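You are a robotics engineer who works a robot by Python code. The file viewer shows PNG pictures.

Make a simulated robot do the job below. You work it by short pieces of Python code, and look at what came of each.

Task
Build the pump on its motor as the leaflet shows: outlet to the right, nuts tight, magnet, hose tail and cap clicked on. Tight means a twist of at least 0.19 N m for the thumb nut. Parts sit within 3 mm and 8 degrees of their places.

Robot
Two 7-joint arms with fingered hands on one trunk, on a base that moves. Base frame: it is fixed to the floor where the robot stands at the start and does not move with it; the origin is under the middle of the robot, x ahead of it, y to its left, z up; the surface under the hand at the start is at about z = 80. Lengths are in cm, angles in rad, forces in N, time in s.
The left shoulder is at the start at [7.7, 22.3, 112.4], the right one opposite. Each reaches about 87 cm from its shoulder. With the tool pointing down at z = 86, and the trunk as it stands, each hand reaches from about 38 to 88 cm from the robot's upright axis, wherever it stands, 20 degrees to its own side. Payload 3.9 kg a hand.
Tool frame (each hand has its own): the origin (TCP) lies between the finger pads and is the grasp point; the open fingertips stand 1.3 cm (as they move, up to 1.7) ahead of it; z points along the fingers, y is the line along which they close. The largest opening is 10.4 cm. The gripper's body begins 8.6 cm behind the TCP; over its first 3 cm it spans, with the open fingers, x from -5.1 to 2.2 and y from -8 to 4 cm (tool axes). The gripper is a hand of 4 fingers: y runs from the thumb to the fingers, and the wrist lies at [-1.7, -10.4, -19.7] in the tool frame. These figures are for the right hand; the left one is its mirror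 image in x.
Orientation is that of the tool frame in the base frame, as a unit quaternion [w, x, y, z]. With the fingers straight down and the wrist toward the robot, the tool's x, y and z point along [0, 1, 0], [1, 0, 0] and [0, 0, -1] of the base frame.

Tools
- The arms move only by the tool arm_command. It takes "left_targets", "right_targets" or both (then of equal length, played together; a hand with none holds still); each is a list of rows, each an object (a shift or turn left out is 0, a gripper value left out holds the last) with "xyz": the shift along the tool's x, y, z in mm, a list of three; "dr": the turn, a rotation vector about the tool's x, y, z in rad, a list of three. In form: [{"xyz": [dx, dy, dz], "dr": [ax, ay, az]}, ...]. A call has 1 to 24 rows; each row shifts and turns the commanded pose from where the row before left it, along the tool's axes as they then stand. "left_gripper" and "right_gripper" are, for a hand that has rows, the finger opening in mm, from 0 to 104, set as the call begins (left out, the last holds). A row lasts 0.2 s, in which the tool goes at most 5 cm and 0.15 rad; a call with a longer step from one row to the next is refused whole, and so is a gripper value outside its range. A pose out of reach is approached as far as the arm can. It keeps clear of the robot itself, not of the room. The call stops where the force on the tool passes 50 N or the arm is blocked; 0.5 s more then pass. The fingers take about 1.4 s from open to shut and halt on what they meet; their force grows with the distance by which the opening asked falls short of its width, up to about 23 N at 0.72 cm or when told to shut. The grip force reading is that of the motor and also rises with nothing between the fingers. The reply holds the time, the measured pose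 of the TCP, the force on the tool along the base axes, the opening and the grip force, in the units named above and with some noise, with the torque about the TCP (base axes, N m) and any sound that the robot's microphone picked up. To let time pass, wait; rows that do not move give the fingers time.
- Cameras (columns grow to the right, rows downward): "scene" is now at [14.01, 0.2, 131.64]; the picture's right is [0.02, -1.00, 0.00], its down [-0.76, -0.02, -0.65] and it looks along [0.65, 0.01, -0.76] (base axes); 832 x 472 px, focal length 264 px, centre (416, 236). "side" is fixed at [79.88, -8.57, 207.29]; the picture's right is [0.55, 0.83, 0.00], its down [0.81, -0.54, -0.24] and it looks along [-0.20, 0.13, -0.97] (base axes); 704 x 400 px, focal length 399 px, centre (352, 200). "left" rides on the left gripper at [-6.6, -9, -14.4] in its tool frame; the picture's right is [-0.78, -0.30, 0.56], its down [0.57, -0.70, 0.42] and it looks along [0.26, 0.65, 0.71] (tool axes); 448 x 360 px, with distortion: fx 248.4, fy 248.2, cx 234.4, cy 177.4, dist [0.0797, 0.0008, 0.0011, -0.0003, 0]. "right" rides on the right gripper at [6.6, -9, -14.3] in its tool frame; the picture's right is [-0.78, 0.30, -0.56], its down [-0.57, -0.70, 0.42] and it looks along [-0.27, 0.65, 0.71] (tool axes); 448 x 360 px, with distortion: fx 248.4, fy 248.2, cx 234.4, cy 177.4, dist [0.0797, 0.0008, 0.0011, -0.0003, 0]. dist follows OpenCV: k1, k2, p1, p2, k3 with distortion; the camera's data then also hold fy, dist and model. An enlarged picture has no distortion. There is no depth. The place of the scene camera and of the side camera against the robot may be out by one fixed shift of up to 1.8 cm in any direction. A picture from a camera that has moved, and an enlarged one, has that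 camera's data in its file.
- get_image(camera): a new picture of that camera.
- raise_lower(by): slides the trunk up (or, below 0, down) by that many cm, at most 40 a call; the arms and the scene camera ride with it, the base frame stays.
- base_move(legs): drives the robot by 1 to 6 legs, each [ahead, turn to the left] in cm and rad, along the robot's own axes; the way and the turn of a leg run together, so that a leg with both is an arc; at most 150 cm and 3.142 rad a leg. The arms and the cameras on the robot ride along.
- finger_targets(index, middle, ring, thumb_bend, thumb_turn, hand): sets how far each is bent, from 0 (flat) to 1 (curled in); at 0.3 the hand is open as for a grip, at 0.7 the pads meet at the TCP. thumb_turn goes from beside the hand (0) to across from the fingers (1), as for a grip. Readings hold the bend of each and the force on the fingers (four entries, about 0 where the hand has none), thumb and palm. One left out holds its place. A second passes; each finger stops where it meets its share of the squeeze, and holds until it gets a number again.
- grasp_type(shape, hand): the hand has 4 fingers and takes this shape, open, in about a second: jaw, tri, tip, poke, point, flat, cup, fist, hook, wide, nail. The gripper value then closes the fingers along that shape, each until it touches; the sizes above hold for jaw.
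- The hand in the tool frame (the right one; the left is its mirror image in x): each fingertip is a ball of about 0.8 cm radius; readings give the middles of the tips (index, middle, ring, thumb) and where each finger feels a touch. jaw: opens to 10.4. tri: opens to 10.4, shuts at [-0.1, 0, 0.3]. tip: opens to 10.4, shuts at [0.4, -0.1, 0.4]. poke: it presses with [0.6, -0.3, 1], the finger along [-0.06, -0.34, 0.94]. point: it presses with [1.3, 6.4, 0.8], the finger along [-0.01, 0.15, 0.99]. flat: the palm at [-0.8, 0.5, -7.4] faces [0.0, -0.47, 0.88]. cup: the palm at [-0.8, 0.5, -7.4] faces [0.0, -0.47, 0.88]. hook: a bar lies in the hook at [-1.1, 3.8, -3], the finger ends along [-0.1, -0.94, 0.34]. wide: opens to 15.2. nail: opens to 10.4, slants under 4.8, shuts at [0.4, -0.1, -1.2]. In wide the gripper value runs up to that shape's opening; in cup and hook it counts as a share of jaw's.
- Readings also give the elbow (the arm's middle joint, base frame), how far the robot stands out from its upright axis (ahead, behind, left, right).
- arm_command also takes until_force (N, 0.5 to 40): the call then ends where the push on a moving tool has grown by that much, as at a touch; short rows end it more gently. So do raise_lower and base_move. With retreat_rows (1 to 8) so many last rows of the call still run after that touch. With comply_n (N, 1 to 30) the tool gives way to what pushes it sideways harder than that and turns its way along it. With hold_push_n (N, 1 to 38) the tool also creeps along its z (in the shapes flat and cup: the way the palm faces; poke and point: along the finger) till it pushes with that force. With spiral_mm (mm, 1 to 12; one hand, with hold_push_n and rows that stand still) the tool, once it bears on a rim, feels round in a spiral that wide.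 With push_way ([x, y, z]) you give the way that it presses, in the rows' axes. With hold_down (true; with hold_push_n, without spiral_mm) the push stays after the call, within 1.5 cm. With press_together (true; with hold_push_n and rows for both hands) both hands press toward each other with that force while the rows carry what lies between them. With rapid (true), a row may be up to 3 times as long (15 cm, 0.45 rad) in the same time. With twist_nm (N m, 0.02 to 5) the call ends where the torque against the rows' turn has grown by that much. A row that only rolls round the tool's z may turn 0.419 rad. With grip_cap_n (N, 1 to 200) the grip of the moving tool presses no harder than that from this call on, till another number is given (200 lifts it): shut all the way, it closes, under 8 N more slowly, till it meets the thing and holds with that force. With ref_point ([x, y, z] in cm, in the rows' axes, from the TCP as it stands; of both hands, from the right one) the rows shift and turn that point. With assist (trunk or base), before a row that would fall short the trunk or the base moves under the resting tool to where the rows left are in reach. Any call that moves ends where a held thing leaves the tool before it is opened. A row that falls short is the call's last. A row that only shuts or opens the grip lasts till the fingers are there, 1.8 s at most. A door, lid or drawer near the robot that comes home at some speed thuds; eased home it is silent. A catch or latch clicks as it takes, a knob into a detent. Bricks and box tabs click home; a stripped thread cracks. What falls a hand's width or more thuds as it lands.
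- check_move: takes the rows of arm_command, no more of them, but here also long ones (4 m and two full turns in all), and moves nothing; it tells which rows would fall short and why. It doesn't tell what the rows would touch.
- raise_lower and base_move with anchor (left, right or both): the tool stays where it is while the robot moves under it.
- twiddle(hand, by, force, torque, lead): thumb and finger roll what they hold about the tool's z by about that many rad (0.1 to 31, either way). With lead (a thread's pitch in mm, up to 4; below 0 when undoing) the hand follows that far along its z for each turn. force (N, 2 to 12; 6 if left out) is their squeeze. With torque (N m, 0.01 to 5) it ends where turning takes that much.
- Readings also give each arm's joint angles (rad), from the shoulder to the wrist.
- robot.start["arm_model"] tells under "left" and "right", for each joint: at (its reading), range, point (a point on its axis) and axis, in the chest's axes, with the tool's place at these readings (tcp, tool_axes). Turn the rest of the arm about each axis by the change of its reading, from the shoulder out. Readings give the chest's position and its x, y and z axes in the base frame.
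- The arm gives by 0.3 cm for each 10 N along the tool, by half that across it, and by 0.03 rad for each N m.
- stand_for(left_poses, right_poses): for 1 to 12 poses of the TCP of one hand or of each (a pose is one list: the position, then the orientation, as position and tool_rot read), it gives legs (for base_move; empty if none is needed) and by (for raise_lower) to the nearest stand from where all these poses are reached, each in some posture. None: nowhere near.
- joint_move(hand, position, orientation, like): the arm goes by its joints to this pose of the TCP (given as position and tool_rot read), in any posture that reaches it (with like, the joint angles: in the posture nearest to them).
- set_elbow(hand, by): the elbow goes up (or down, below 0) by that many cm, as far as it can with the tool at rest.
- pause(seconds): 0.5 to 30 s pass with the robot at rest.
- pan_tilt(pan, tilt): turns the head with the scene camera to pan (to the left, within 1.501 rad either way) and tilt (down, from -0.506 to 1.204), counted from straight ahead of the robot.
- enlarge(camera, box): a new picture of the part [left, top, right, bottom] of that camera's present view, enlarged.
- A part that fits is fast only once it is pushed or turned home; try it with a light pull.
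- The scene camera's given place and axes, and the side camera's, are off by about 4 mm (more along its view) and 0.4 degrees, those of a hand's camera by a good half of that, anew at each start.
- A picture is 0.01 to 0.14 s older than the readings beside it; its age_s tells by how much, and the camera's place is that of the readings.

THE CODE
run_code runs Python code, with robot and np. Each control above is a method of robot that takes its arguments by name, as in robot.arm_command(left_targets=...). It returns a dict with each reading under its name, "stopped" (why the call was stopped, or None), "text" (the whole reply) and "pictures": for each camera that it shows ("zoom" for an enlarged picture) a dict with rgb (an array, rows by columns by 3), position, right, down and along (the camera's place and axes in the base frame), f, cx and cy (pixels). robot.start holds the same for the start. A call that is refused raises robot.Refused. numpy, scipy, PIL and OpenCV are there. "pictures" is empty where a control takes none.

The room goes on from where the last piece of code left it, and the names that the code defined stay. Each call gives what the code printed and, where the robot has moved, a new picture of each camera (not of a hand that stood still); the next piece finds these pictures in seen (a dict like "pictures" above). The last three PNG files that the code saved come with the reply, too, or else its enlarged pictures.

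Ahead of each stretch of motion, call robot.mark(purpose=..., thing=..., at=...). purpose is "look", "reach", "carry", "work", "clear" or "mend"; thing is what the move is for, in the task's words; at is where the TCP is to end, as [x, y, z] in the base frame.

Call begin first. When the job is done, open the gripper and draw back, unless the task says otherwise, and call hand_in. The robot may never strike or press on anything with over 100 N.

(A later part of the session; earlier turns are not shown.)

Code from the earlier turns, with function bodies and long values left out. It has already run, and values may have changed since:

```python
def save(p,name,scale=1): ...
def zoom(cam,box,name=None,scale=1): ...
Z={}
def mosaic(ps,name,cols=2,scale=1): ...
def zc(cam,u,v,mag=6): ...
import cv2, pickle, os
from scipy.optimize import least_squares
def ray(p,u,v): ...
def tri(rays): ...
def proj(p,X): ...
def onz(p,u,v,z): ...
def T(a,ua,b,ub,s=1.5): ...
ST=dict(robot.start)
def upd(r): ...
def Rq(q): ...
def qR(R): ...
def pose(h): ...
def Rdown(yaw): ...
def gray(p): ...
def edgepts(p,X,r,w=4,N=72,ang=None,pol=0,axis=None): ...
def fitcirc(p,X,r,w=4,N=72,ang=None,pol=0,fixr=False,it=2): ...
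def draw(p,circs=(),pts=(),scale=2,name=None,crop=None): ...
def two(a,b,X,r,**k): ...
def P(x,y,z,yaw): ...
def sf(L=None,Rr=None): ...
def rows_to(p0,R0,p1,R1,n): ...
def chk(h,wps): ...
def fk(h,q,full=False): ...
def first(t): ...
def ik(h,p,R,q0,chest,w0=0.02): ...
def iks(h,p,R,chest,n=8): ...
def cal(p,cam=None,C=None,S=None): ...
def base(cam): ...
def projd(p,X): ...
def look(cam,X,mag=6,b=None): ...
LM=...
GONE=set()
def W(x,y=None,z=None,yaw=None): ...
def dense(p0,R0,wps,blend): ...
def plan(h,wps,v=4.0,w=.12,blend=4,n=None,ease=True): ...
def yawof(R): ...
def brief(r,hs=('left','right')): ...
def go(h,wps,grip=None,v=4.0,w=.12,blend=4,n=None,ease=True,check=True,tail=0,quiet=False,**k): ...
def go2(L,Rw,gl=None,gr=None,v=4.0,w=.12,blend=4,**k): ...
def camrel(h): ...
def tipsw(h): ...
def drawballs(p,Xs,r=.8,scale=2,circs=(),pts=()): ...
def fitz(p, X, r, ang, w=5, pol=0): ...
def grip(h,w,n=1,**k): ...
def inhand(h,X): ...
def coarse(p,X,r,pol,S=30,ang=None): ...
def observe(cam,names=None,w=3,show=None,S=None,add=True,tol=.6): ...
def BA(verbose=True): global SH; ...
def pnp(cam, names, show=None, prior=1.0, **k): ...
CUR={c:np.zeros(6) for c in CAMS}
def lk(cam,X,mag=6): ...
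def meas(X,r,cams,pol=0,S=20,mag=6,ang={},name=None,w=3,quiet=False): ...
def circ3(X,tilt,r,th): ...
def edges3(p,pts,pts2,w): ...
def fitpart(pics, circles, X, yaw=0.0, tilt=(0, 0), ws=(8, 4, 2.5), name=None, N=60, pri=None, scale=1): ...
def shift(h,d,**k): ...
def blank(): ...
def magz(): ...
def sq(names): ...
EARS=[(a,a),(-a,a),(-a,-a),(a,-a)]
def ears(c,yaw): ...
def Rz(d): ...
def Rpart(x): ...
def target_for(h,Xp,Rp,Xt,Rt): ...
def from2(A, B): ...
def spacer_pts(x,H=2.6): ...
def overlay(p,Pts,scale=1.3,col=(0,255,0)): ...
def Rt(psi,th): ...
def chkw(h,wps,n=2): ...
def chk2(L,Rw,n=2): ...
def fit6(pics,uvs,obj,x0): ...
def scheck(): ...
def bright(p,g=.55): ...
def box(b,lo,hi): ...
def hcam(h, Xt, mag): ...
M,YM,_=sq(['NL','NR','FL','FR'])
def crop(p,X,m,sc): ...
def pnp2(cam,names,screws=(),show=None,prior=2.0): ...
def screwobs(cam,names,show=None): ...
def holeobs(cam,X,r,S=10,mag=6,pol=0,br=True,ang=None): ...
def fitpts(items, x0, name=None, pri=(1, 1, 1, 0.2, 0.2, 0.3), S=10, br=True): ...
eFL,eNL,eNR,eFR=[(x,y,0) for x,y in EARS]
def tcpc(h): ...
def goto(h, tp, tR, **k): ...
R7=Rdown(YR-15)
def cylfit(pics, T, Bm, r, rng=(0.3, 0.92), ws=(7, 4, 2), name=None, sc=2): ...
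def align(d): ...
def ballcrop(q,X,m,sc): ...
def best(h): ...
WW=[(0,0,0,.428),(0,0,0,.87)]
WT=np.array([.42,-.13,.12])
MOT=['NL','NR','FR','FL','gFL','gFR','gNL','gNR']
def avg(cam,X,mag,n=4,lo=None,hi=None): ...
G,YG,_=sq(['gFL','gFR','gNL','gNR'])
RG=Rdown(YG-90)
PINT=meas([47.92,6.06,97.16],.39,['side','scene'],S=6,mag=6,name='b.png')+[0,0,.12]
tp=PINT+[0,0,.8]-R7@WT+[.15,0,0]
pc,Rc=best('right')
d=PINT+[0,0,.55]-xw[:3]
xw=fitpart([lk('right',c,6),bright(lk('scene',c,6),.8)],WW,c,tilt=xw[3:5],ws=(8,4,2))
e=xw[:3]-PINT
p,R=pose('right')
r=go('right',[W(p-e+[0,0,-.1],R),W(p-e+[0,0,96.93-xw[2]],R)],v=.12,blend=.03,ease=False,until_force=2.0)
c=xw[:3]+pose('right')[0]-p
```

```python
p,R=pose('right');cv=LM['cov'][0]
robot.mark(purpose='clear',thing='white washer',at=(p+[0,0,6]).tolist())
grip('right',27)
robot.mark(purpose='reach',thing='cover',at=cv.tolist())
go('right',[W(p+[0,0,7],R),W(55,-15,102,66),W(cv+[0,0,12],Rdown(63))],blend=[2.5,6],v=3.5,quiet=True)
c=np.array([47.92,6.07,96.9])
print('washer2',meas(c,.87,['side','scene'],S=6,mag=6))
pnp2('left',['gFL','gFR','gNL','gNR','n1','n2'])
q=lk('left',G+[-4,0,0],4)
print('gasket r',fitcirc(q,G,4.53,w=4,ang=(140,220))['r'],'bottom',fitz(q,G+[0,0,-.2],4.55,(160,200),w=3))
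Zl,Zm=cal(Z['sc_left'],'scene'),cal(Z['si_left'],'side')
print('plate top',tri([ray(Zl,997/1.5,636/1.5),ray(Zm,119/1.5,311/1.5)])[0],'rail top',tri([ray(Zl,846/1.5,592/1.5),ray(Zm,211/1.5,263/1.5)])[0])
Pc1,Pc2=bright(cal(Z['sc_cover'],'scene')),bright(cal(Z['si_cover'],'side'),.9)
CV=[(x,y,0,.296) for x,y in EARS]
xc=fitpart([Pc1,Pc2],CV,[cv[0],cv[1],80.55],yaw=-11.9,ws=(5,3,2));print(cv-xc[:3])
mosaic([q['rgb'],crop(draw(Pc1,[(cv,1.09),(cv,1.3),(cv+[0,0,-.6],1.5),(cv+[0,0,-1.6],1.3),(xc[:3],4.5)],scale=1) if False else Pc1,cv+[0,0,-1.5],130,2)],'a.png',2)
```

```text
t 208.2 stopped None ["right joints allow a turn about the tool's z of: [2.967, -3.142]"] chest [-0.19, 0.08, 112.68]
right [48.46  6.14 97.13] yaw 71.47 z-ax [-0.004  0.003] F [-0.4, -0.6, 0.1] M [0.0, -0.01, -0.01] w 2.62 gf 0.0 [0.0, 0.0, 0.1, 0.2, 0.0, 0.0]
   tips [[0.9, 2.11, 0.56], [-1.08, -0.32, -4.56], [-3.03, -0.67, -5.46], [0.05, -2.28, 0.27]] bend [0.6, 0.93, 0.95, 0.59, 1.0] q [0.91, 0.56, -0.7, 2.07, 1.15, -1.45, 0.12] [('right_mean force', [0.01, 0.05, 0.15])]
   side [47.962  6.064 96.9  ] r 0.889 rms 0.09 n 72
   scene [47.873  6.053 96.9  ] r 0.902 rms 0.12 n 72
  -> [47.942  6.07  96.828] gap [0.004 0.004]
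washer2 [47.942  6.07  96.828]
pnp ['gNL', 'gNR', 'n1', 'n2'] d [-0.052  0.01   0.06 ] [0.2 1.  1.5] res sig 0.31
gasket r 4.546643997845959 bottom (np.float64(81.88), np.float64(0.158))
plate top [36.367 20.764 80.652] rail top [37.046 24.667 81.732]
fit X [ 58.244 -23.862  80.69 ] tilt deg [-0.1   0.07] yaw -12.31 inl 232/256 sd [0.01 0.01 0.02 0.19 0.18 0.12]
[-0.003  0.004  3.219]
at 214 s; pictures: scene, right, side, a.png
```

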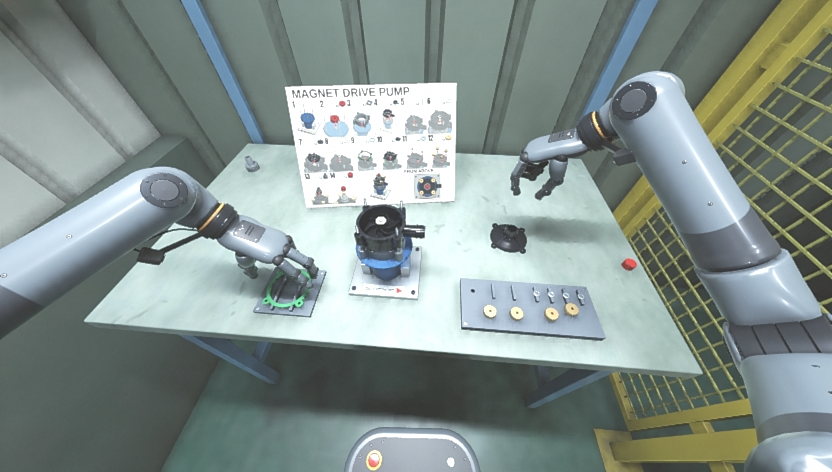

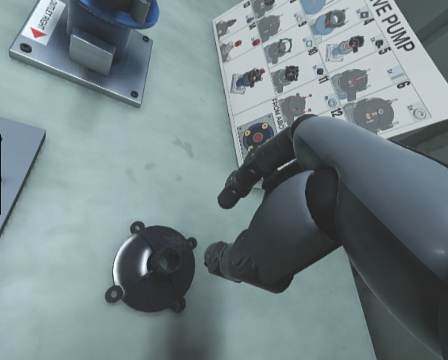

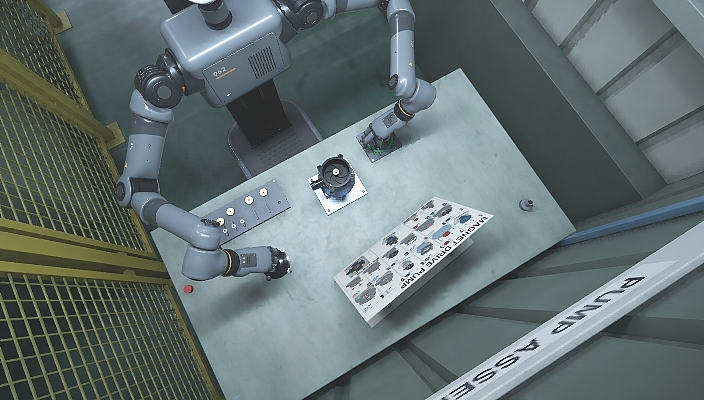

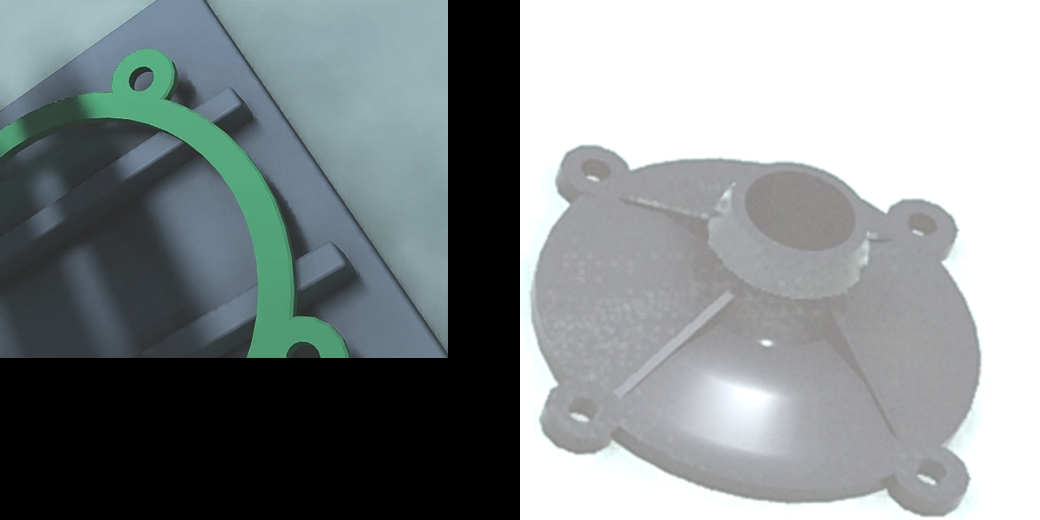

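```python
tp=np.array([G[0],G[1],G[2]-.2+.38])-RG@[0,-.05,0]
robot.mark(purpose='reach',thing='gasket',at=tp.tolist())
goto('left',tp,RG,v=.9,quiet=True)
pnp2('left',['gFL','gFR','gNL','gNR','n1','n2']);pc,Rc=tcpc('left');gm=G+[0,0,-.14];print('gasket mid in tool',Rc.T@(gm-pc),inhand('left',gm))
e=(Rc.T@(gm-pc)+inhand('left',gm))/2-[0,-.05,.32];print(e)
for k in['gFL','gFR','gNL','gNR']:GONE.add(k)
r=upd(robot.arm_command(left_targets=[{'xyz':(e*10*.8).tolist()}]+[{'xyz':[0,0,0]}]*10,left_gripper=0,grip_cap_n=7));brief(r,['left'])
GS=[(x,y,0,.296) for x,y in EARS]+[(0,0,0,3.9)]
xg=fitpart([lk('scene',G,6),lk('left',G,1.6)],GS,G,yaw=YG,ws=(10,6,3,2),name='a.png',scale=1.3);print(xg[:3]-G)
```

```text
pnp ['gNL', 'gNR', 'n1', 'n2'] d [-0.067  0.116  0.022] [ 0.3 -0.6 -0.1] res sig 0.36
gasket mid in tool [ 0.063 -0.215  0.344] [-0.073 -0.199  0.326]
[-0.005 -0.157  0.015]
t 220.5 stopped None ["left joints allow a turn about the tool's z of: [2.618, -2.618]"] chest [-0.19, 0.07, 112.63]
left [41.99 26.44 82.29] yaw -93.67 z-ax [ 0.002 -0.002] F [-0.3, -0.9, 0.2] M [-0.01, 0.01, -0.02] w 8.29 gf 7.3 [3.5, 3.4, 0.0, 0.0, 6.7, 0.0]
   tips [[-1.13, 5.04, 0.41], [1.02, 5.13, 0.4], [2.93, -0.49, -6.4], [-0.06, -4.76, 0.34]] bend [0.37, 0.36, 1.0, 0.4, 0.99] q [0.09, 1.27, -0.2, 2.12, 1.82, -1.31, -1.09] [('left_mean force', [0.14, -0.07, -0.01]), ('left_touch', [[-1.02, 4.51, 0.26], [0.99, 4.63, 0.33], None, [0.09, -4.09, 0.28]])]
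fit X [41.997 26.435 82.13 ] tilt deg [-1.16  0.43] yaw -4.91 inl 148/316 sd [0.01 0.01 0.02 0.25 0.26 0.13]
[-0.143 -0.007  0.067]
at 221 s; pictures: scene, left, side, a.png
```

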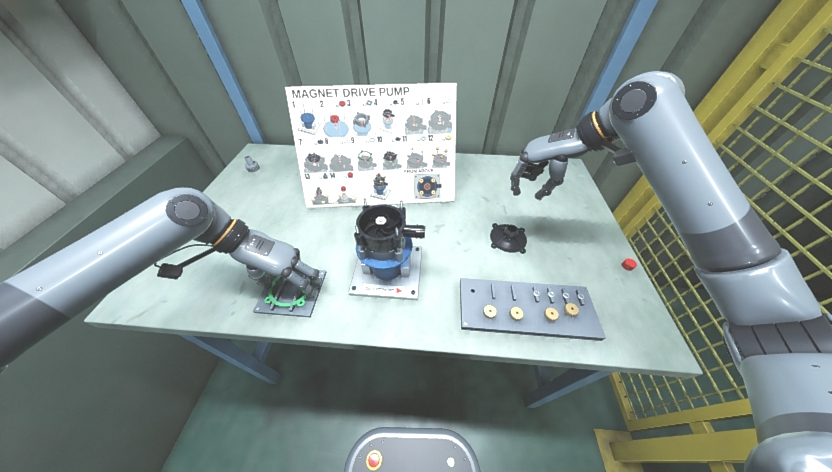

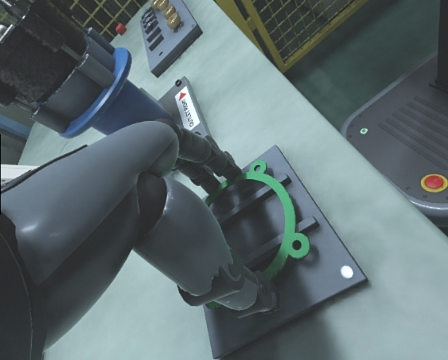

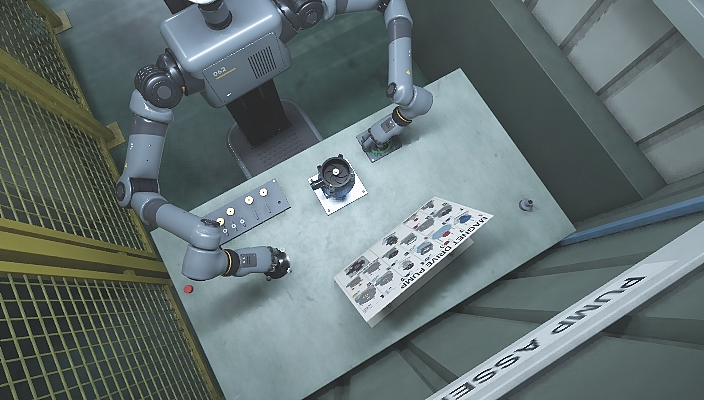

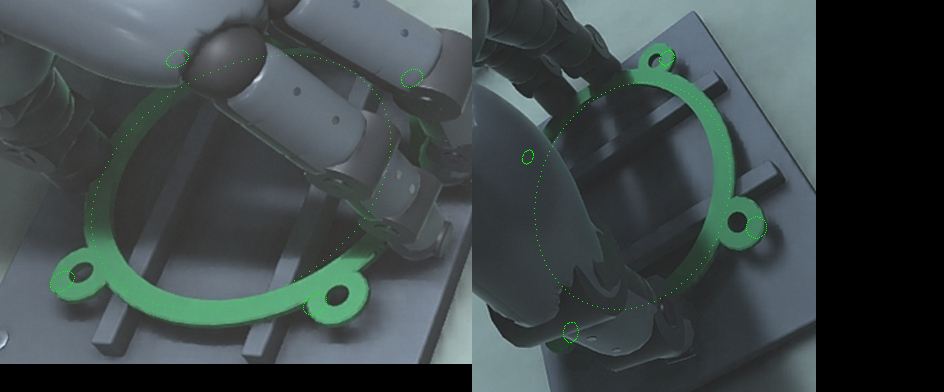

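```python
p,R=pose('left');c=p+R@[0,.25,.22]
x0=np.r_[c,0,0,np.radians(YG)]
ITg=[('scene',eNL,.296,6),('scene',eNR,.296,6),('left',eNL,.296,4),('left',eNR,.296,4)]
xg=fitpts(ITg,x0,S=12,br=False,pri=(1,1,1,.05,.01,.3))
tp,tR=target_for('left',xg[:3],Rz(np.degrees(xg[5])),[M[0],M[1],M[2]+1.3],Rz(YM))
robot.mark(purpose='carry',thing='gasket',at=[tp[0],tp[1],97.2])
go('left',[W(p+[0,0,6],R),W(p+[1,-2,19],R),W(tp+[0,0,2.5],tR),W(tp,tR)],blend=[2,7,2],v=3)
pnp2('left',['NL','NR','n1','n2','n3','n4','cov'])
x0=np.r_[M[0],M[1],M[2]+1.3,0,0,np.radians(YM)]
ITg=[('scene',eNL,.296,6),('scene',eNR,.296,6),('scene',eFL,.296,6),('left',eNL,.296,4),('left',eNR,.296,4)]
xg=fitpts(ITg,x0,'b.png',S=12,br=False)
xg=fitpart([lk('scene',xg[:3],6),lk('left',xg[:3],1.6)],GS,xg[:3],yaw=np.degrees(xg[5]),tilt=xg[3:5],ws=(5,3,2),name='a.png',scale=1.3);print(xg[:3]-M)
```

```text
pts X [42.322 26.093 82.025] tilt [ 0.37 -0.  ] yaw -4.14 n [48, 48, 19, 48] res [0.  0.8 0.  5.3] sd [0.01 0.01 0.04 0.19 0.57 0.11]
t 223.9 stopped None ["left joints allow a turn about the tool's z of: [2.793, -3.142]"] chest [-0.19, 0.08, 112.69]
left [ 47.69   6.18 100.39] yaw -93.32 z-ax [0.    0.002] F [0.3, 0.2, -0.8] M [0.0, 0.0, -0.01] w 8.33 gf 7.3 [3.3, 3.4, 0.1, 0.0, 6.5, 0.0]
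   tips [[-1.13, 5.04, 0.41], [1.13, 5.15, 0.35], [2.99, -0.45, -6.52], [-0.06, -4.76, 0.34]] bend [0.37, 0.36, 1.0, 0.39, 0.99] q [0.93, 0.98, -0.55, 2.08, 1.79, -1.43, -0.43] [('left_touch', [[-1.04, 4.56, 0.33], [0.97, 4.63, 0.36], None, [0.09, -4.21, 0.2]])]
pnp ['n1', 'n2', 'n3', 'n4'] d [ 0.08   0.095 -0.036] [-0.2  0.3  0.1] res sig 0.48
pts X [ 47.807   5.848 100.301] tilt [0.43 0.5 ] yaw -3.71 n [47, 48, 17, 48, 46] res [1.4 0.8 0.  2.  2.9] sd [0.01 0.01 0.57 0.64 9.36 0.2 ]
fit X [ 47.808   5.839 100.272] tilt deg [0.35 0.92] yaw -3.87 inl 269/407 sd [0.01 0.01 0.01 0.12 0.1  0.09]
[-0.03  -0.224  1.336]
at 224 s; pictures: scene, left, side, b.png, a.png
```

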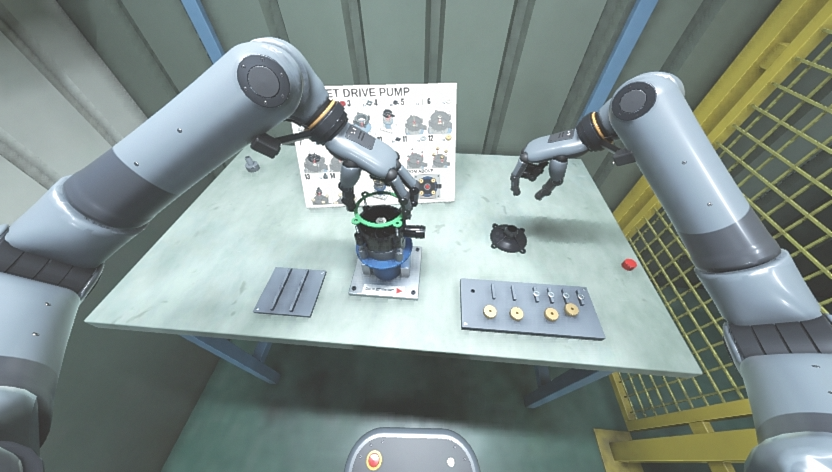

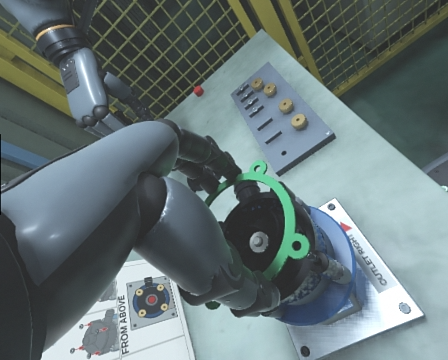

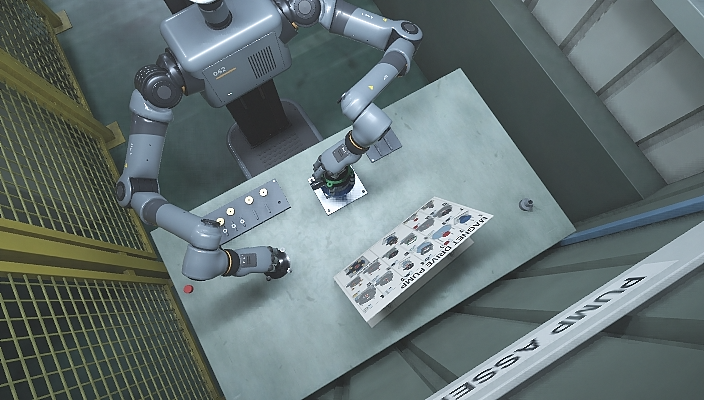

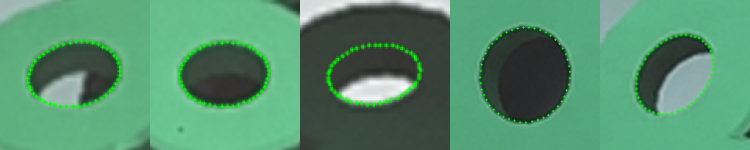

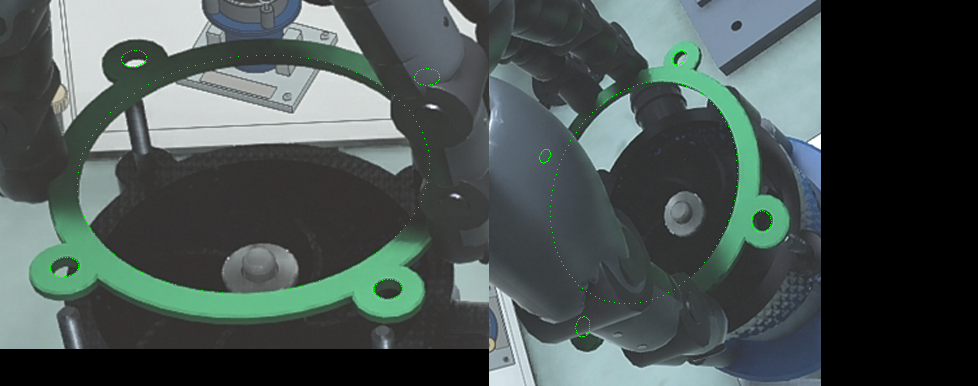

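```python
x_=xg.copy();x_[3:5]*=.5
tp,tR=target_for('left',x_[:3],Rpart(x_),[M[0],M[1],M[2]+.55],Rz(YM))
go('left',[W(tp,tR)],v=.4,w=.01,quiet=True)
pnp2('left',['n1','n2','n3','n4'])
c=M+[0,0,.55]
xg=fitpart([lk('scene',c,6),lk('left',c,1.6)],GS,c,yaw=YM,ws=(6,4,2));e=xg[:3]-M;print(e)
assert np.hypot(*e[:2])<.2
p,R=pose('left');e[2]=0
r=go('left',[W(p-e+[0,0,-.12],R),W(p-e+[0,0,97.25-xg[2]],R)],v=.15,blend=.03,ease=False,until_force=2.5)
c=xg[:3]+pose('left')[0]-p;print(c)
save(bright(look('scene',c,6),.8),'a.png')
```

```text
pnp ['n1', 'n2', 'n3', 'n4'] d [0.099 0.008 0.049] [-0.9  0.5 -0.1] res sig 0.62
fit X [47.799  6.258 99.403] tilt deg [0.05 2.53] yaw -3.06 inl 305/417 sd [0.01 0.01 0.01 0.14 0.09 0.1 ]
[-0.038  0.195  0.466]
t 226.8 stopped stopped in row 6 (left hand): the force on the tool changed by as much as was asked; the commanded pose now lies on the row's line, as far along as the tool got ["left joints allow a turn about the tool's z of: [2.793, -3.84]", "stopped in row 6 (left hand): the force on the tool changed by as much as was asked; the commanded pose now lies on the row's line, as far along as the tool got"] chest [-0.2, 0.07, 112.69]
left [47.87  6.35 99.13] yaw -92.75 z-ax [0.01  0.002] F [-0.4, 0.5, -0.6] M [0.03, 0.01, -0.03] w 8.33 gf 6.8 [3.5, 3.2, 0.1, 0.0, 6.5, 0.0]
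   tips [[-1.13, 5.04, 0.41], [1.13, 5.15, 0.35], [2.99, -0.45, -6.52], [0.01, -4.81, 0.28]] bend [0.37, 0.37, 1.0, 0.39, 0.98] q [0.9, 0.99, -0.56, 2.09, 1.76, -1.41, -0.44] [('left_touch', [[-1.02, 4.38, 0.26], [0.98, 4.51, 0.37], None, [0.09, -4.16, 0.15]])]
[47.879  5.868 98.813]
at 227 s; pictures: scene, left, side, a.png
```

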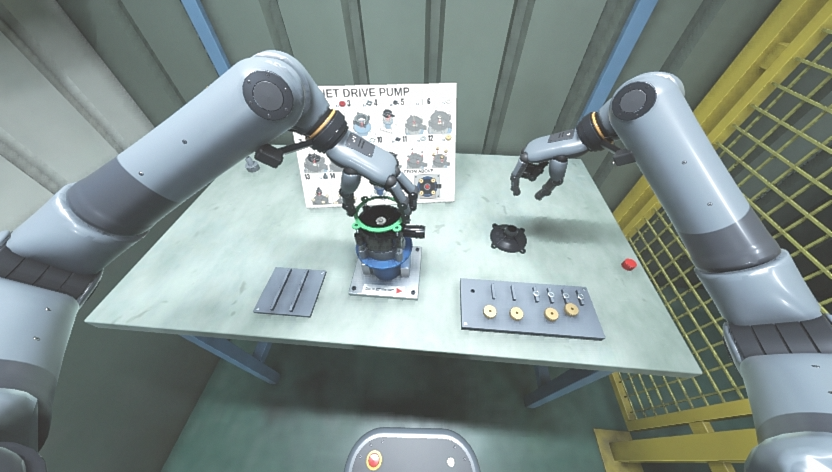

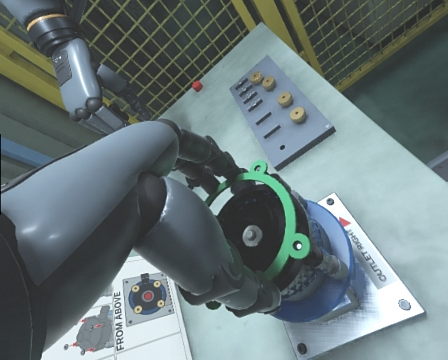

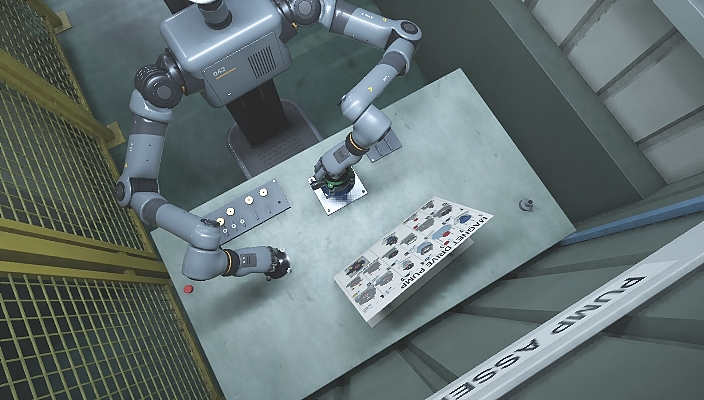

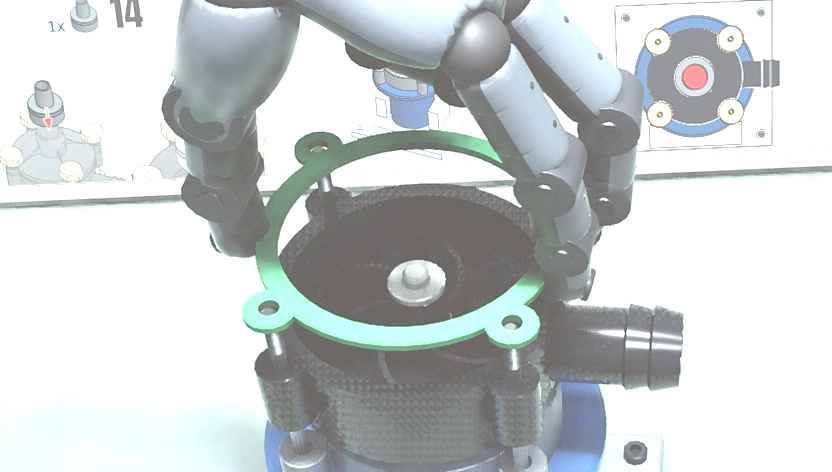

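```python
pnp2('left',['n1','n2','n3','n4'])
c=M+[0,0,.05]
xg=fitpart([lk('scene',c,6),lk('left',c,1.6)],GS,c,yaw=YM,ws=(8,6,4,2));e=xg[:3]-M;print(e)
ps=bright(lk('scene',c,6),.9)
mosaic([crop(ps,LM[k][0],35,4) for k in('FL','NL','NR')]+[crop(lk('left',LM[k][0],6),LM[k][0],70,2) for k in('NL','NR')],'a.png',5)
```

```text
pnp ['n1', 'n2', 'n3', 'n4'] d [-0.053  0.02  -0.084] [ 0.1 -0.7 -0.6] res sig 0.4
fit X [47.911  6.013 98.907] tilt deg [0.2  2.53] yaw -3.44 inl 291/411 sd [0.01 0.01 0.01 0.15 0.11 0.11]
[ 0.073 -0.05  -0.029]
at 227 s; pictures: a.png
```

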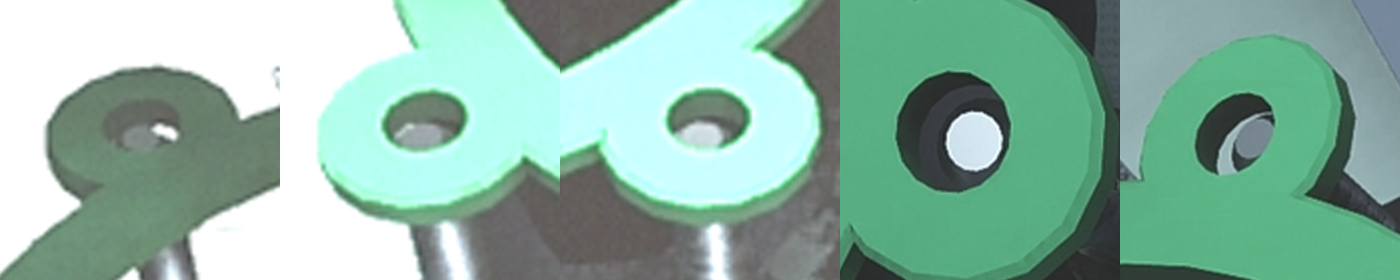

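```python
x_=xg.copy();x_[3:5]*=.6
tp,tR=target_for('left',x_[:3],Rpart(x_),[M[0],M[1],xg[2]],Rz(YM))
r=go('left',[W(tp+[0,0,-.05],tR),W(tp+[0,0,97.25-xg[2]],tR)],v=.15,w=.012,blend=.02,ease=False,until_force=4)
pnp2('left',['n1','n2','n3','n4'])
c=np.array([M[0],M[1],pose('left')[0][2]-.22])
xg=fitpart([lk('scene',c,6),lk('left',c,1.6)],GS[4:],c,yaw=YM,ws=(8,6,4,2));e=xg[:3]-M;print(e)
save(bright(look('scene',c,6),.8),'a.png')
```

```text
t 229.8 stopped None ["left joints allow a turn about the tool's z of: [2.793, -2.967]"] chest [-0.19, 0.06, 112.69]
left [47.68  6.35 97.62] yaw -92.87 z-ax [ 0.032 -0.009] F [-0.3, -0.5, -0.3] M [-0.03, 0.01, 0.01] w 8.34 gf 6.8 [3.4, 3.3, 0.0, 0.0, 6.4, 0.1]
   tips [[-1.13, 5.04, 0.41], [1.13, 5.15, 0.35], [2.99, -0.45, -6.52], [0.01, -4.81, 0.28]] bend [0.37, 0.37, 1.0, 0.39, 0.99] q [0.86, 1.0, -0.57, 2.13, 1.72, -1.37, -0.46] [('left_touch', [[-1.05, 4.38, 0.37], [1.02, 4.5, 0.38], None, [0.11, -4.14, 0.21]])]
pnp ['n1', 'n2', 'n3', 'n4'] d [0.01  0.038 0.016] [-0.4  0.  -0.1] res sig 0.34
fit X [47.816  6.066 97.43 ] tilt deg [-0.3  -1.24] yaw -7.03 inl 158/184 sd [ 0.01  0.01  0.01  0.17  0.13 37.2 ]
[-0.022  0.003 -1.507]
at 230 s; pictures: scene, left, side, a.png
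```

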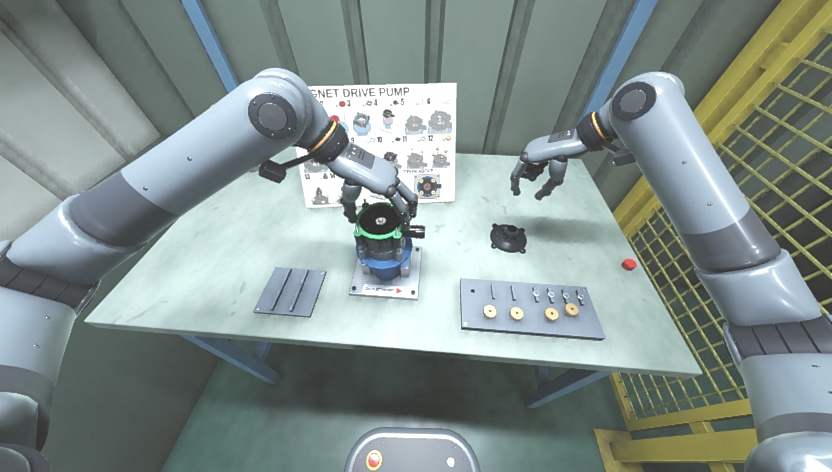

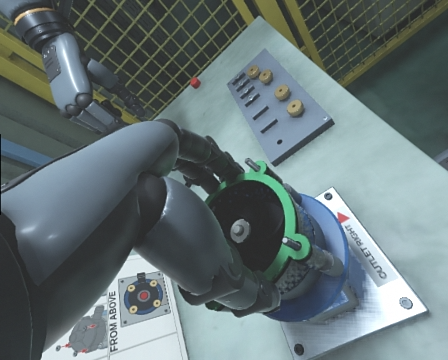

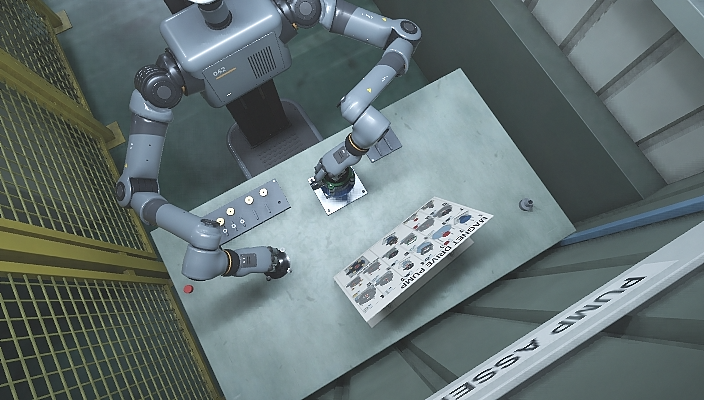

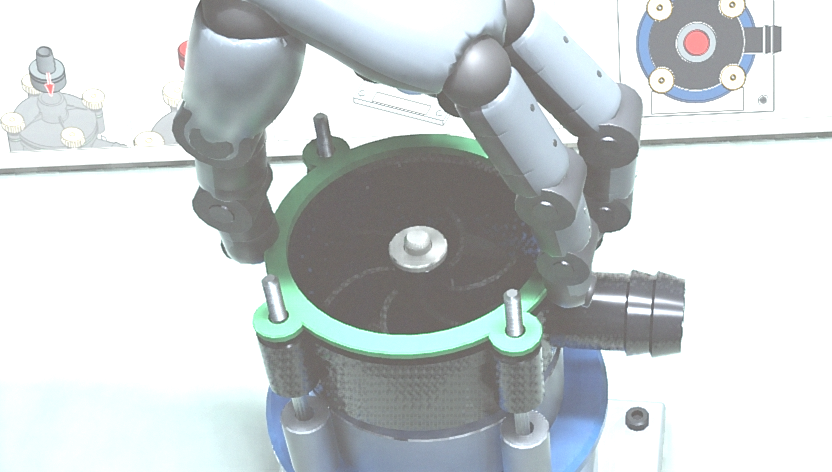

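```python
robot.mark(purpose='clear',thing='gasket',at=[58,44,102])
grip('left',104)
upd(robot.grasp_type(shape='tri',hand='right'))
pl,Rl=pose('left');RC=Rdown(63);tp=cv+[0,0,-.9+.35]-RC@[-.05,-.05,0]
robot.mark(purpose='reach',thing='cover',at=tp.tolist())
go2([W(pl+[0,0,7],Rl),W(52,28,106,-55),W(58,45,102,-5)],[W(tp+[0,0,3.2],RC)],gl=50,gr=48,blend=[2.5,8],v=3.5)
c=np.array([M[0],M[1],96.97])
xg=fitpart([lk('scene',c,6),lk('side',c,6)],GS[4:],c,yaw=YM,ws=(6,4,2),name='a.png');print(xg[:3]-M)
for i,e_ in enumerate(ears(xc[:3],np.degrees(xc[5]))): LM['c%d'%i]=[e_,.296,0]
pnp2('right',['c0','c1','c2','c3','cov','n1','n2','s1']);print(tcpc('right')[0]-tp,pose('right')[0]-tp)
```

```text
t 231.5 stopped None ["left joints allow a turn about the tool's z of: [2.793, -2.967]"] chest [-0.19, 0.07, 112.69]
left [47.69  6.36 97.62] yaw -92.87 z-ax [ 0.032 -0.009] F [0.0, 0.8, 0.0] M [0.03, -0.02, -0.01] w 10.1 gf 0.1 [0.1, 0.0, 0.0, 0.0, 0.0, 0.0]
   tips [[-1.21, 5.77, 0.3], [1.08, 5.98, 0.45], [3.08, -0.68, -5.44], [-0.03, -5.98, 0.15]] bend [0.31, 0.3, 0.95, 0.32, 0.98] q [0.86, 1.0, -0.57, 2.13, 1.72, -1.37, -0.46] [('left_mean force', [-0.13, -0.09, -0.21])]
t 236.7 stopped None ["left joints allow a turn about the tool's z of: [1.571, -2.967]", "right joints allow a turn about the tool's z of: [2.094, -2.618]"] chest [-0.04, 0.08, 112.56]
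left [ 58.11  45.09 102.23] yaw -5.35 z-ax [0.002 0.001] F [0.0, 0.1, 0.8] M [-0.04, 0.02, -0.03] w 4.98 gf 0.1 [0.0, 0.0, 0.1, 0.1, 0.0, 0.0]
   tips [[-0.96, 3.26, 0.41], [1.1, 3.35, 0.39], [3.1, -0.7, -5.32], [0.0, -3.45, 0.29]] bend [0.51, 0.51, 0.95, 0.51, 1.0] q [0.36, 1.62, -0.17, 1.82, 1.5, -1.1, 0.29] []
right [ 58.25 -23.73  86.39] yaw 63.18 z-ax [0.003 0.003] F [0.4, -0.1, 0.1] M [0.02, 0.01, 0.01] w 4.73 gf 0.1 [0.0, 0.0, 0.0, 0.0, 0.0, 0.0]
   tips [[0.98, 3.15, 0.51], [-1.12, 3.05, 0.38], [-3.03, -0.67, -5.46], [0.05, -3.2, 0.22]] bend [0.52, 0.52, 0.95, 0.52, 1.0] q [0.48, 0.86, -0.26, 1.78, 1.37, -1.39, -0.57] []
fit X [47.83   6.076 96.985] tilt deg [-0.04 -0.02] yaw -3.53 inl 232/236 sd [ 0.01  0.    0.01  0.17  0.1  34.2 ]
[-0.007  0.013 -1.952]
pnp ['c0', 'cov'] d [-0.062 -0.036 -0.117] [0.1 0.7 0. ] res sig 0.7
[-0.12   0.026  3.104] [0.03  0.061 3.031]
at 237 s; pictures: scene, right, left, side, a.png
```

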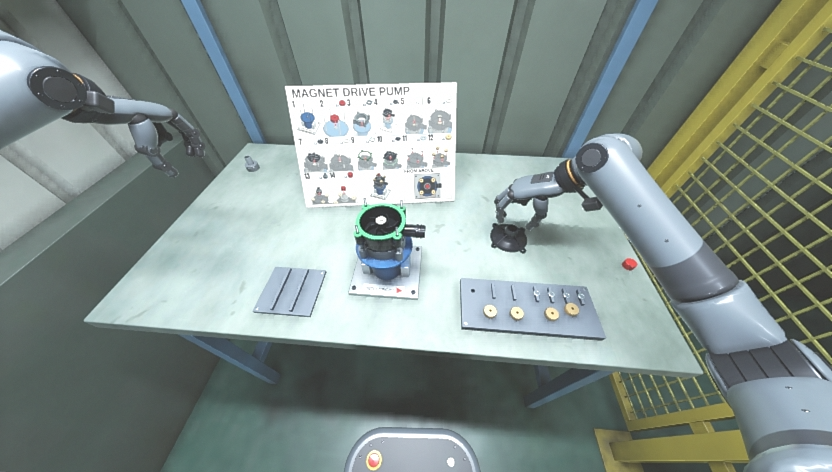

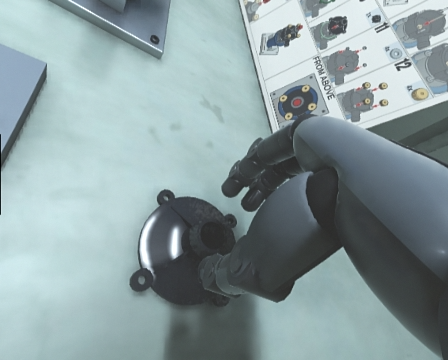

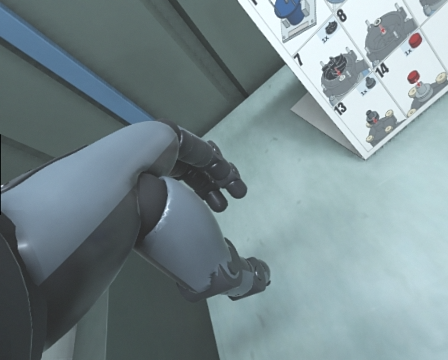

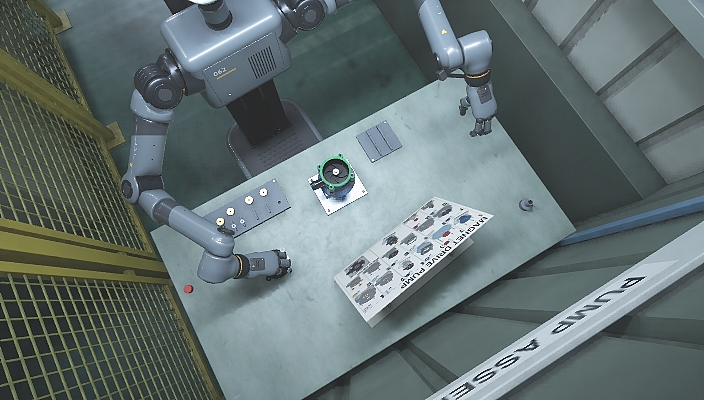

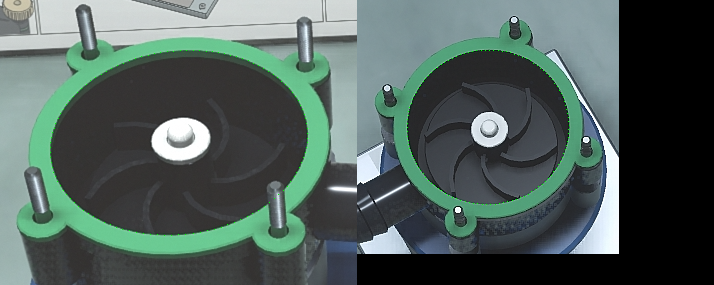

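```python
r=goto('right',tp,RC,v=.8,until_force=3,quiet=True);print(r['stopped'],pose('right')[0]-tp)
for k in['c0','c1','c2','c3','cov']:GONE.add(k)
grip('right',0,n=8,grip_cap_n=16)
p,R=pose('right');CUR['right']=np.zeros(6)
YC=np.degrees(xc[5]);x0=xc.copy();x0[:2]=(p+R@[-.05,-.05,0])[:2]
mosaic([crop(avg('scene',cv,6,2),cv+[0,0,-1],150,1.5),avg('right',cv+[0,0,-2],2,2)['rgb']],'a.png',2)
```

```text
None [ 0.27  -0.069  0.191]
t 241.0 stopped None ["right joints allow a turn about the tool's z of: [2.269, -2.618]"] chest [-0.05, 0.07, 112.55]
right [ 58.49 -23.87  83.55] yaw 63.18 z-ax [ 0.005 -0.005] F [0.9, -0.4, 0.8] M [0.01, 0.03, -0.02] w 1.99 gf 11.5 [6.1, 4.9, 0.1, 0.0, 10.8, 0.0]
   tips [[0.83, 1.61, 0.46], [-1.09, 1.62, 0.5], [-3.0, -0.6, -6.35], [0.02, -2.14, 0.28]] bend [0.64, 0.64, 1.0, 0.6, 1.0] q [0.45, 0.84, -0.29, 1.75, 1.33, -1.35, -0.61] [('right_mean force', [-0.12, -0.05, 0.11]), ('right_touch', [[0.52, 1.21, 0.38], [-0.82, 1.09, 0.38], None, [-0.09, -1.59, 0.29]])]
at 241 s; pictures: scene, right, side, a.png
```

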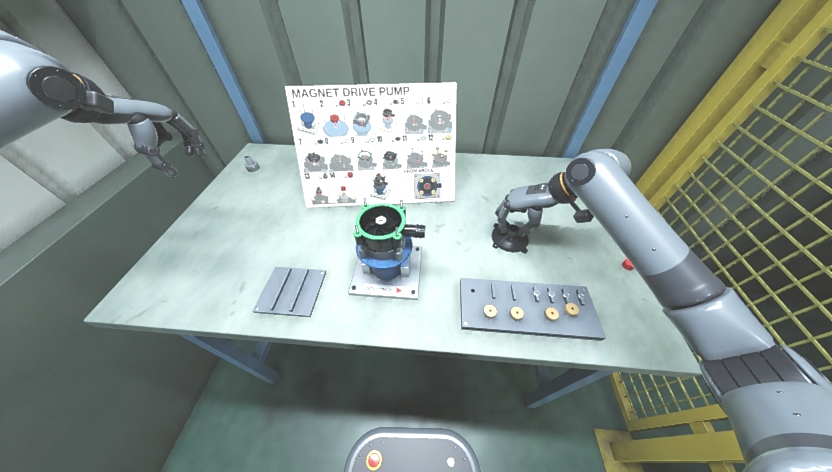

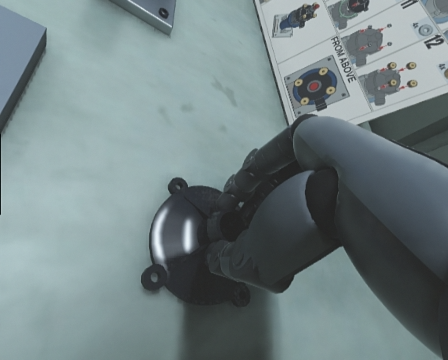

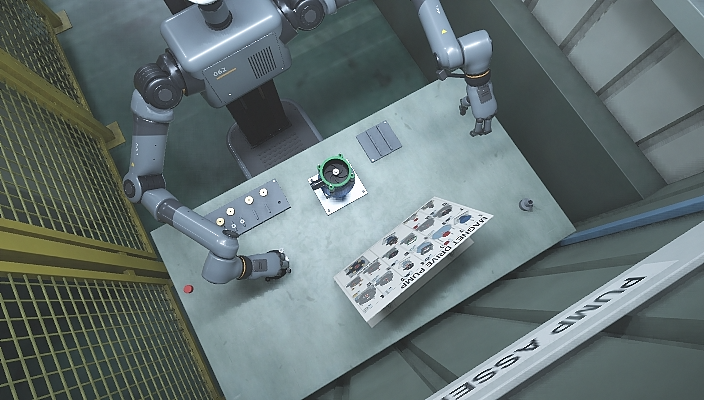

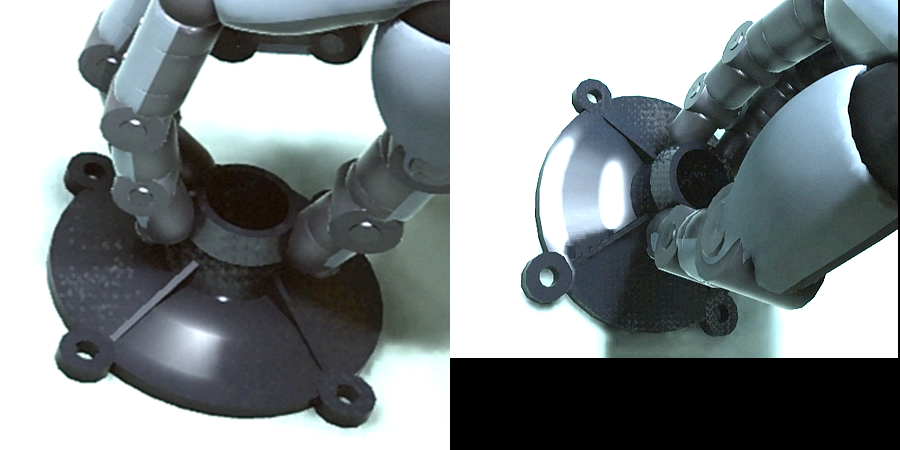

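```python
CV2=CV+[(0,0,3.22,1.09)]
c=np.r_[(p+R@[-.12,-.17,0])[:2],80.69]
xc2=fitpart([avg('scene',cv,6,2),avg('right',cv+[0,0,-2],2,2)],CV2,c,yaw=YC,ws=(8,5,3,2),pri=[1,1,.02,.01,.01,.3])
tp,tR=target_for('right',xc2[:3],Rz(np.degrees(xc2[5])),[M[0],M[1],M[2]+1.7],Rz(YM))
robot.mark(purpose='carry',thing='cover',at=[tp[0],tp[1],100.3])
go('right',[W(p+[0,0,7],R),W(p+[-4,9,22.5],R),W(tp+[0,0,2.5],tR),W(tp,tR)],blend=[3,8,2],v=3)
pnp2('right',['NL','NR','FR','FL'])
c=M+[0,0,1.7]
xc2=fitpart([avg('scene',c+[0,0,1],6,2),avg('right',c,2,2),avg('side',c,6,2)],CV2,c,yaw=YM,ws=(12,8,5,3,2),name='a.png',scale=1.3);print(xc2[:3]-M)
```

```text
fit X [ 58.666 -23.955  80.685] tilt deg [ 4.71 -5.66] yaw -11.92 inl 173/355 sd [0.02 0.01 0.02 0.2  0.16 0.15]
t 245.1 stopped None ["right joints allow a turn about the tool's z of: [2.967, -2.967]"] chest [-0.05, 0.08, 112.56]
right [ 47.7    6.16 103.56] yaw 71.36 z-ax [ 0.001 -0.004] F [0.0, -0.2, -0.1] M [0.01, -0.02, 0.04] w 1.99 gf 11.6 [6.2, 5.3, 0.0, 0.1, 10.6, 0.0]
   tips [[0.83, 1.61, 0.46], [-1.09, 1.62, 0.5], [-2.92, -0.53, -6.4], [0.02, -2.14, 0.28]] bend [0.64, 0.64, 1.0, 0.6, 1.0] q [1.04, 0.56, -0.62, 2.08, 1.27, -1.54, 0.2] [('right_touch', [[0.49, 1.25, 0.39], [-0.8, 1.08, 0.45], None, [-0.04, -1.52, 0.33]])]
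pnp [] d [0. 0. 0.] [0. 0. 0.] res sig None
fit X [ 47.696   6.072 100.653] tilt deg [ 3.24 -1.49] yaw -0.59 inl 284/516 sd [0.01 0.01 0.01 0.13 0.13 0.1 ]
[-0.141  0.009  1.716]
at 245 s; pictures: scene, right, side, a.png
```

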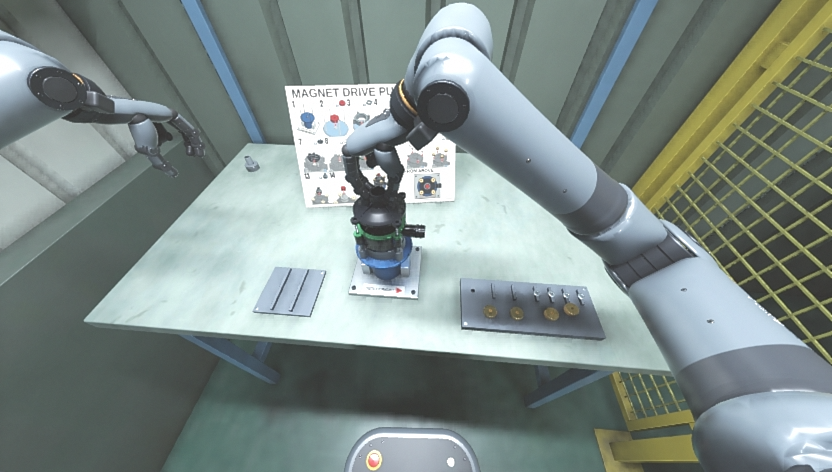

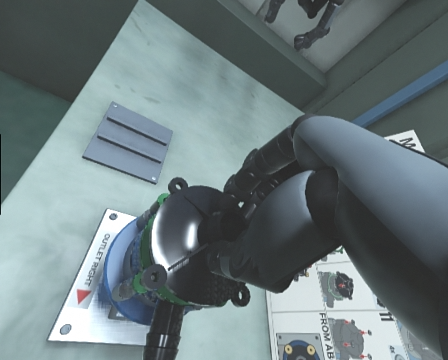

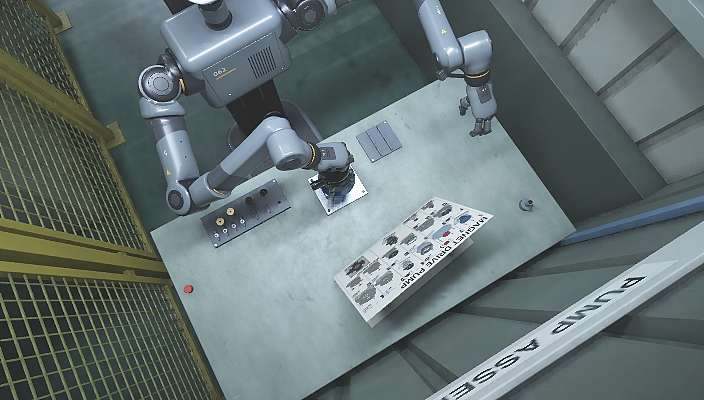

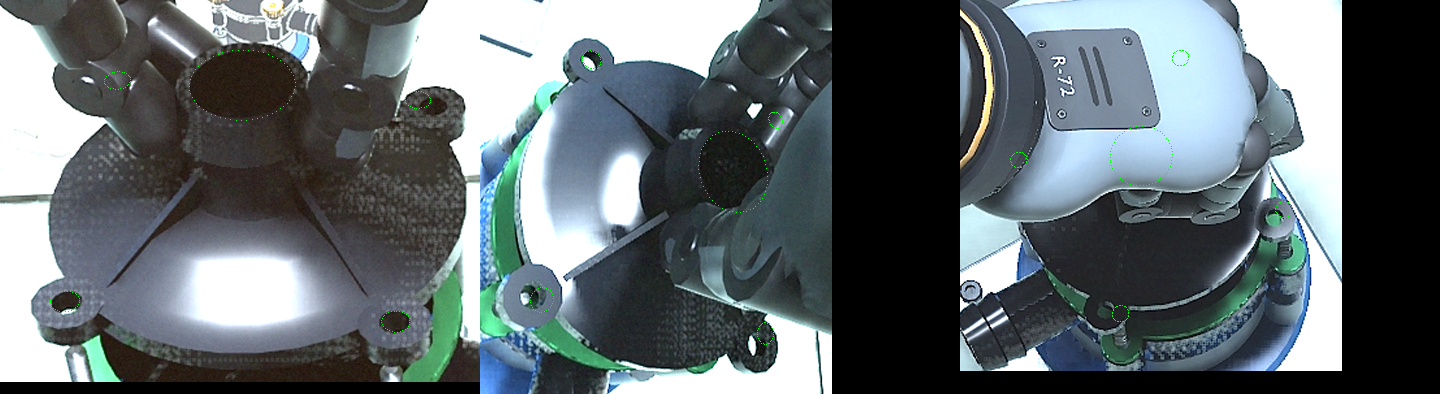

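```python
def fitpts2(items,x0,name=None,S=10,pics=None):
    x0=np.array(x0,float);ob=[]
    pics=pics or {c:avg(c,x0[:3]+[0,0,1],6,3) for c in {i[0] for i in items}}
    for cam,L,r in items:
        X=x0[:3]+Rpart(x0)@np.array(L,float);q=pics[cam]
        X1=coarse(q,X,r,0,S);F=fitcirc(q,X1,r,w=2.5,it=3,N=48,fixr=True);c=F['uv'];m=max(14,1.6*r*q['f']/np.linalg.norm(X-q['position']))
        t=cv2.resize(cv2.getRectSubPix(draw(q,[(F['X'],r,(0,255,0))],scale=3),(int(6*m),int(6*m)),(float(c[0]*3),float(c[1]*3))),(150,150),interpolation=cv2.INTER_AREA)
        ob.append((q,F['uv'],np.array(L,float),F['n'],t))
    f=lambda x:np.r_[np.concatenate([(proj(q,x[:3]+Rpart(x)@L)[0]-uv)/.3 for q,uv,L,n,t in ob]),(x-x0)/np.array([1,1,1,.2,.2,.3])]
    s=least_squares(f,x0,loss='soft_l1',f_scale=1.5);x=s.x
    print('pts X',x[:3],'tilt',np.degrees(x[3:5]).round(2),'yaw %.2f'%np.degrees(x[5]),'n',[o[3] for o in ob],'res',np.linalg.norm(s.fun[:-6].reshape(-1,2),axis=1).round(1))
    if name: mosaic([o[4] for o in ob],name,len(ob))
    return x
ITc=[('scene',eNL,.296),('scene',eNR,.296),('scene',eFR,.296),('scene',(0,0,3.22),1.09),('side',eFL,.296),('side',eFR,.296)]
x0=np.r_[47.62,5.98,100.6,.03,-.02,np.radians(-2.5)]
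xc2=fitpts2(ITc,x0,'a.png',S=9);print(xc2[:3]-M)
```

```text
pts X [ 47.506   5.855 100.716] tilt [-0.09  0.72] yaw -3.74 n [32, 27, 32, 41, 36, 46] res [0.6 1.7 0.4 2.2 1.  1. ]
[-0.332 -0.208  1.779]
at 245 s; pictures: a.png
```

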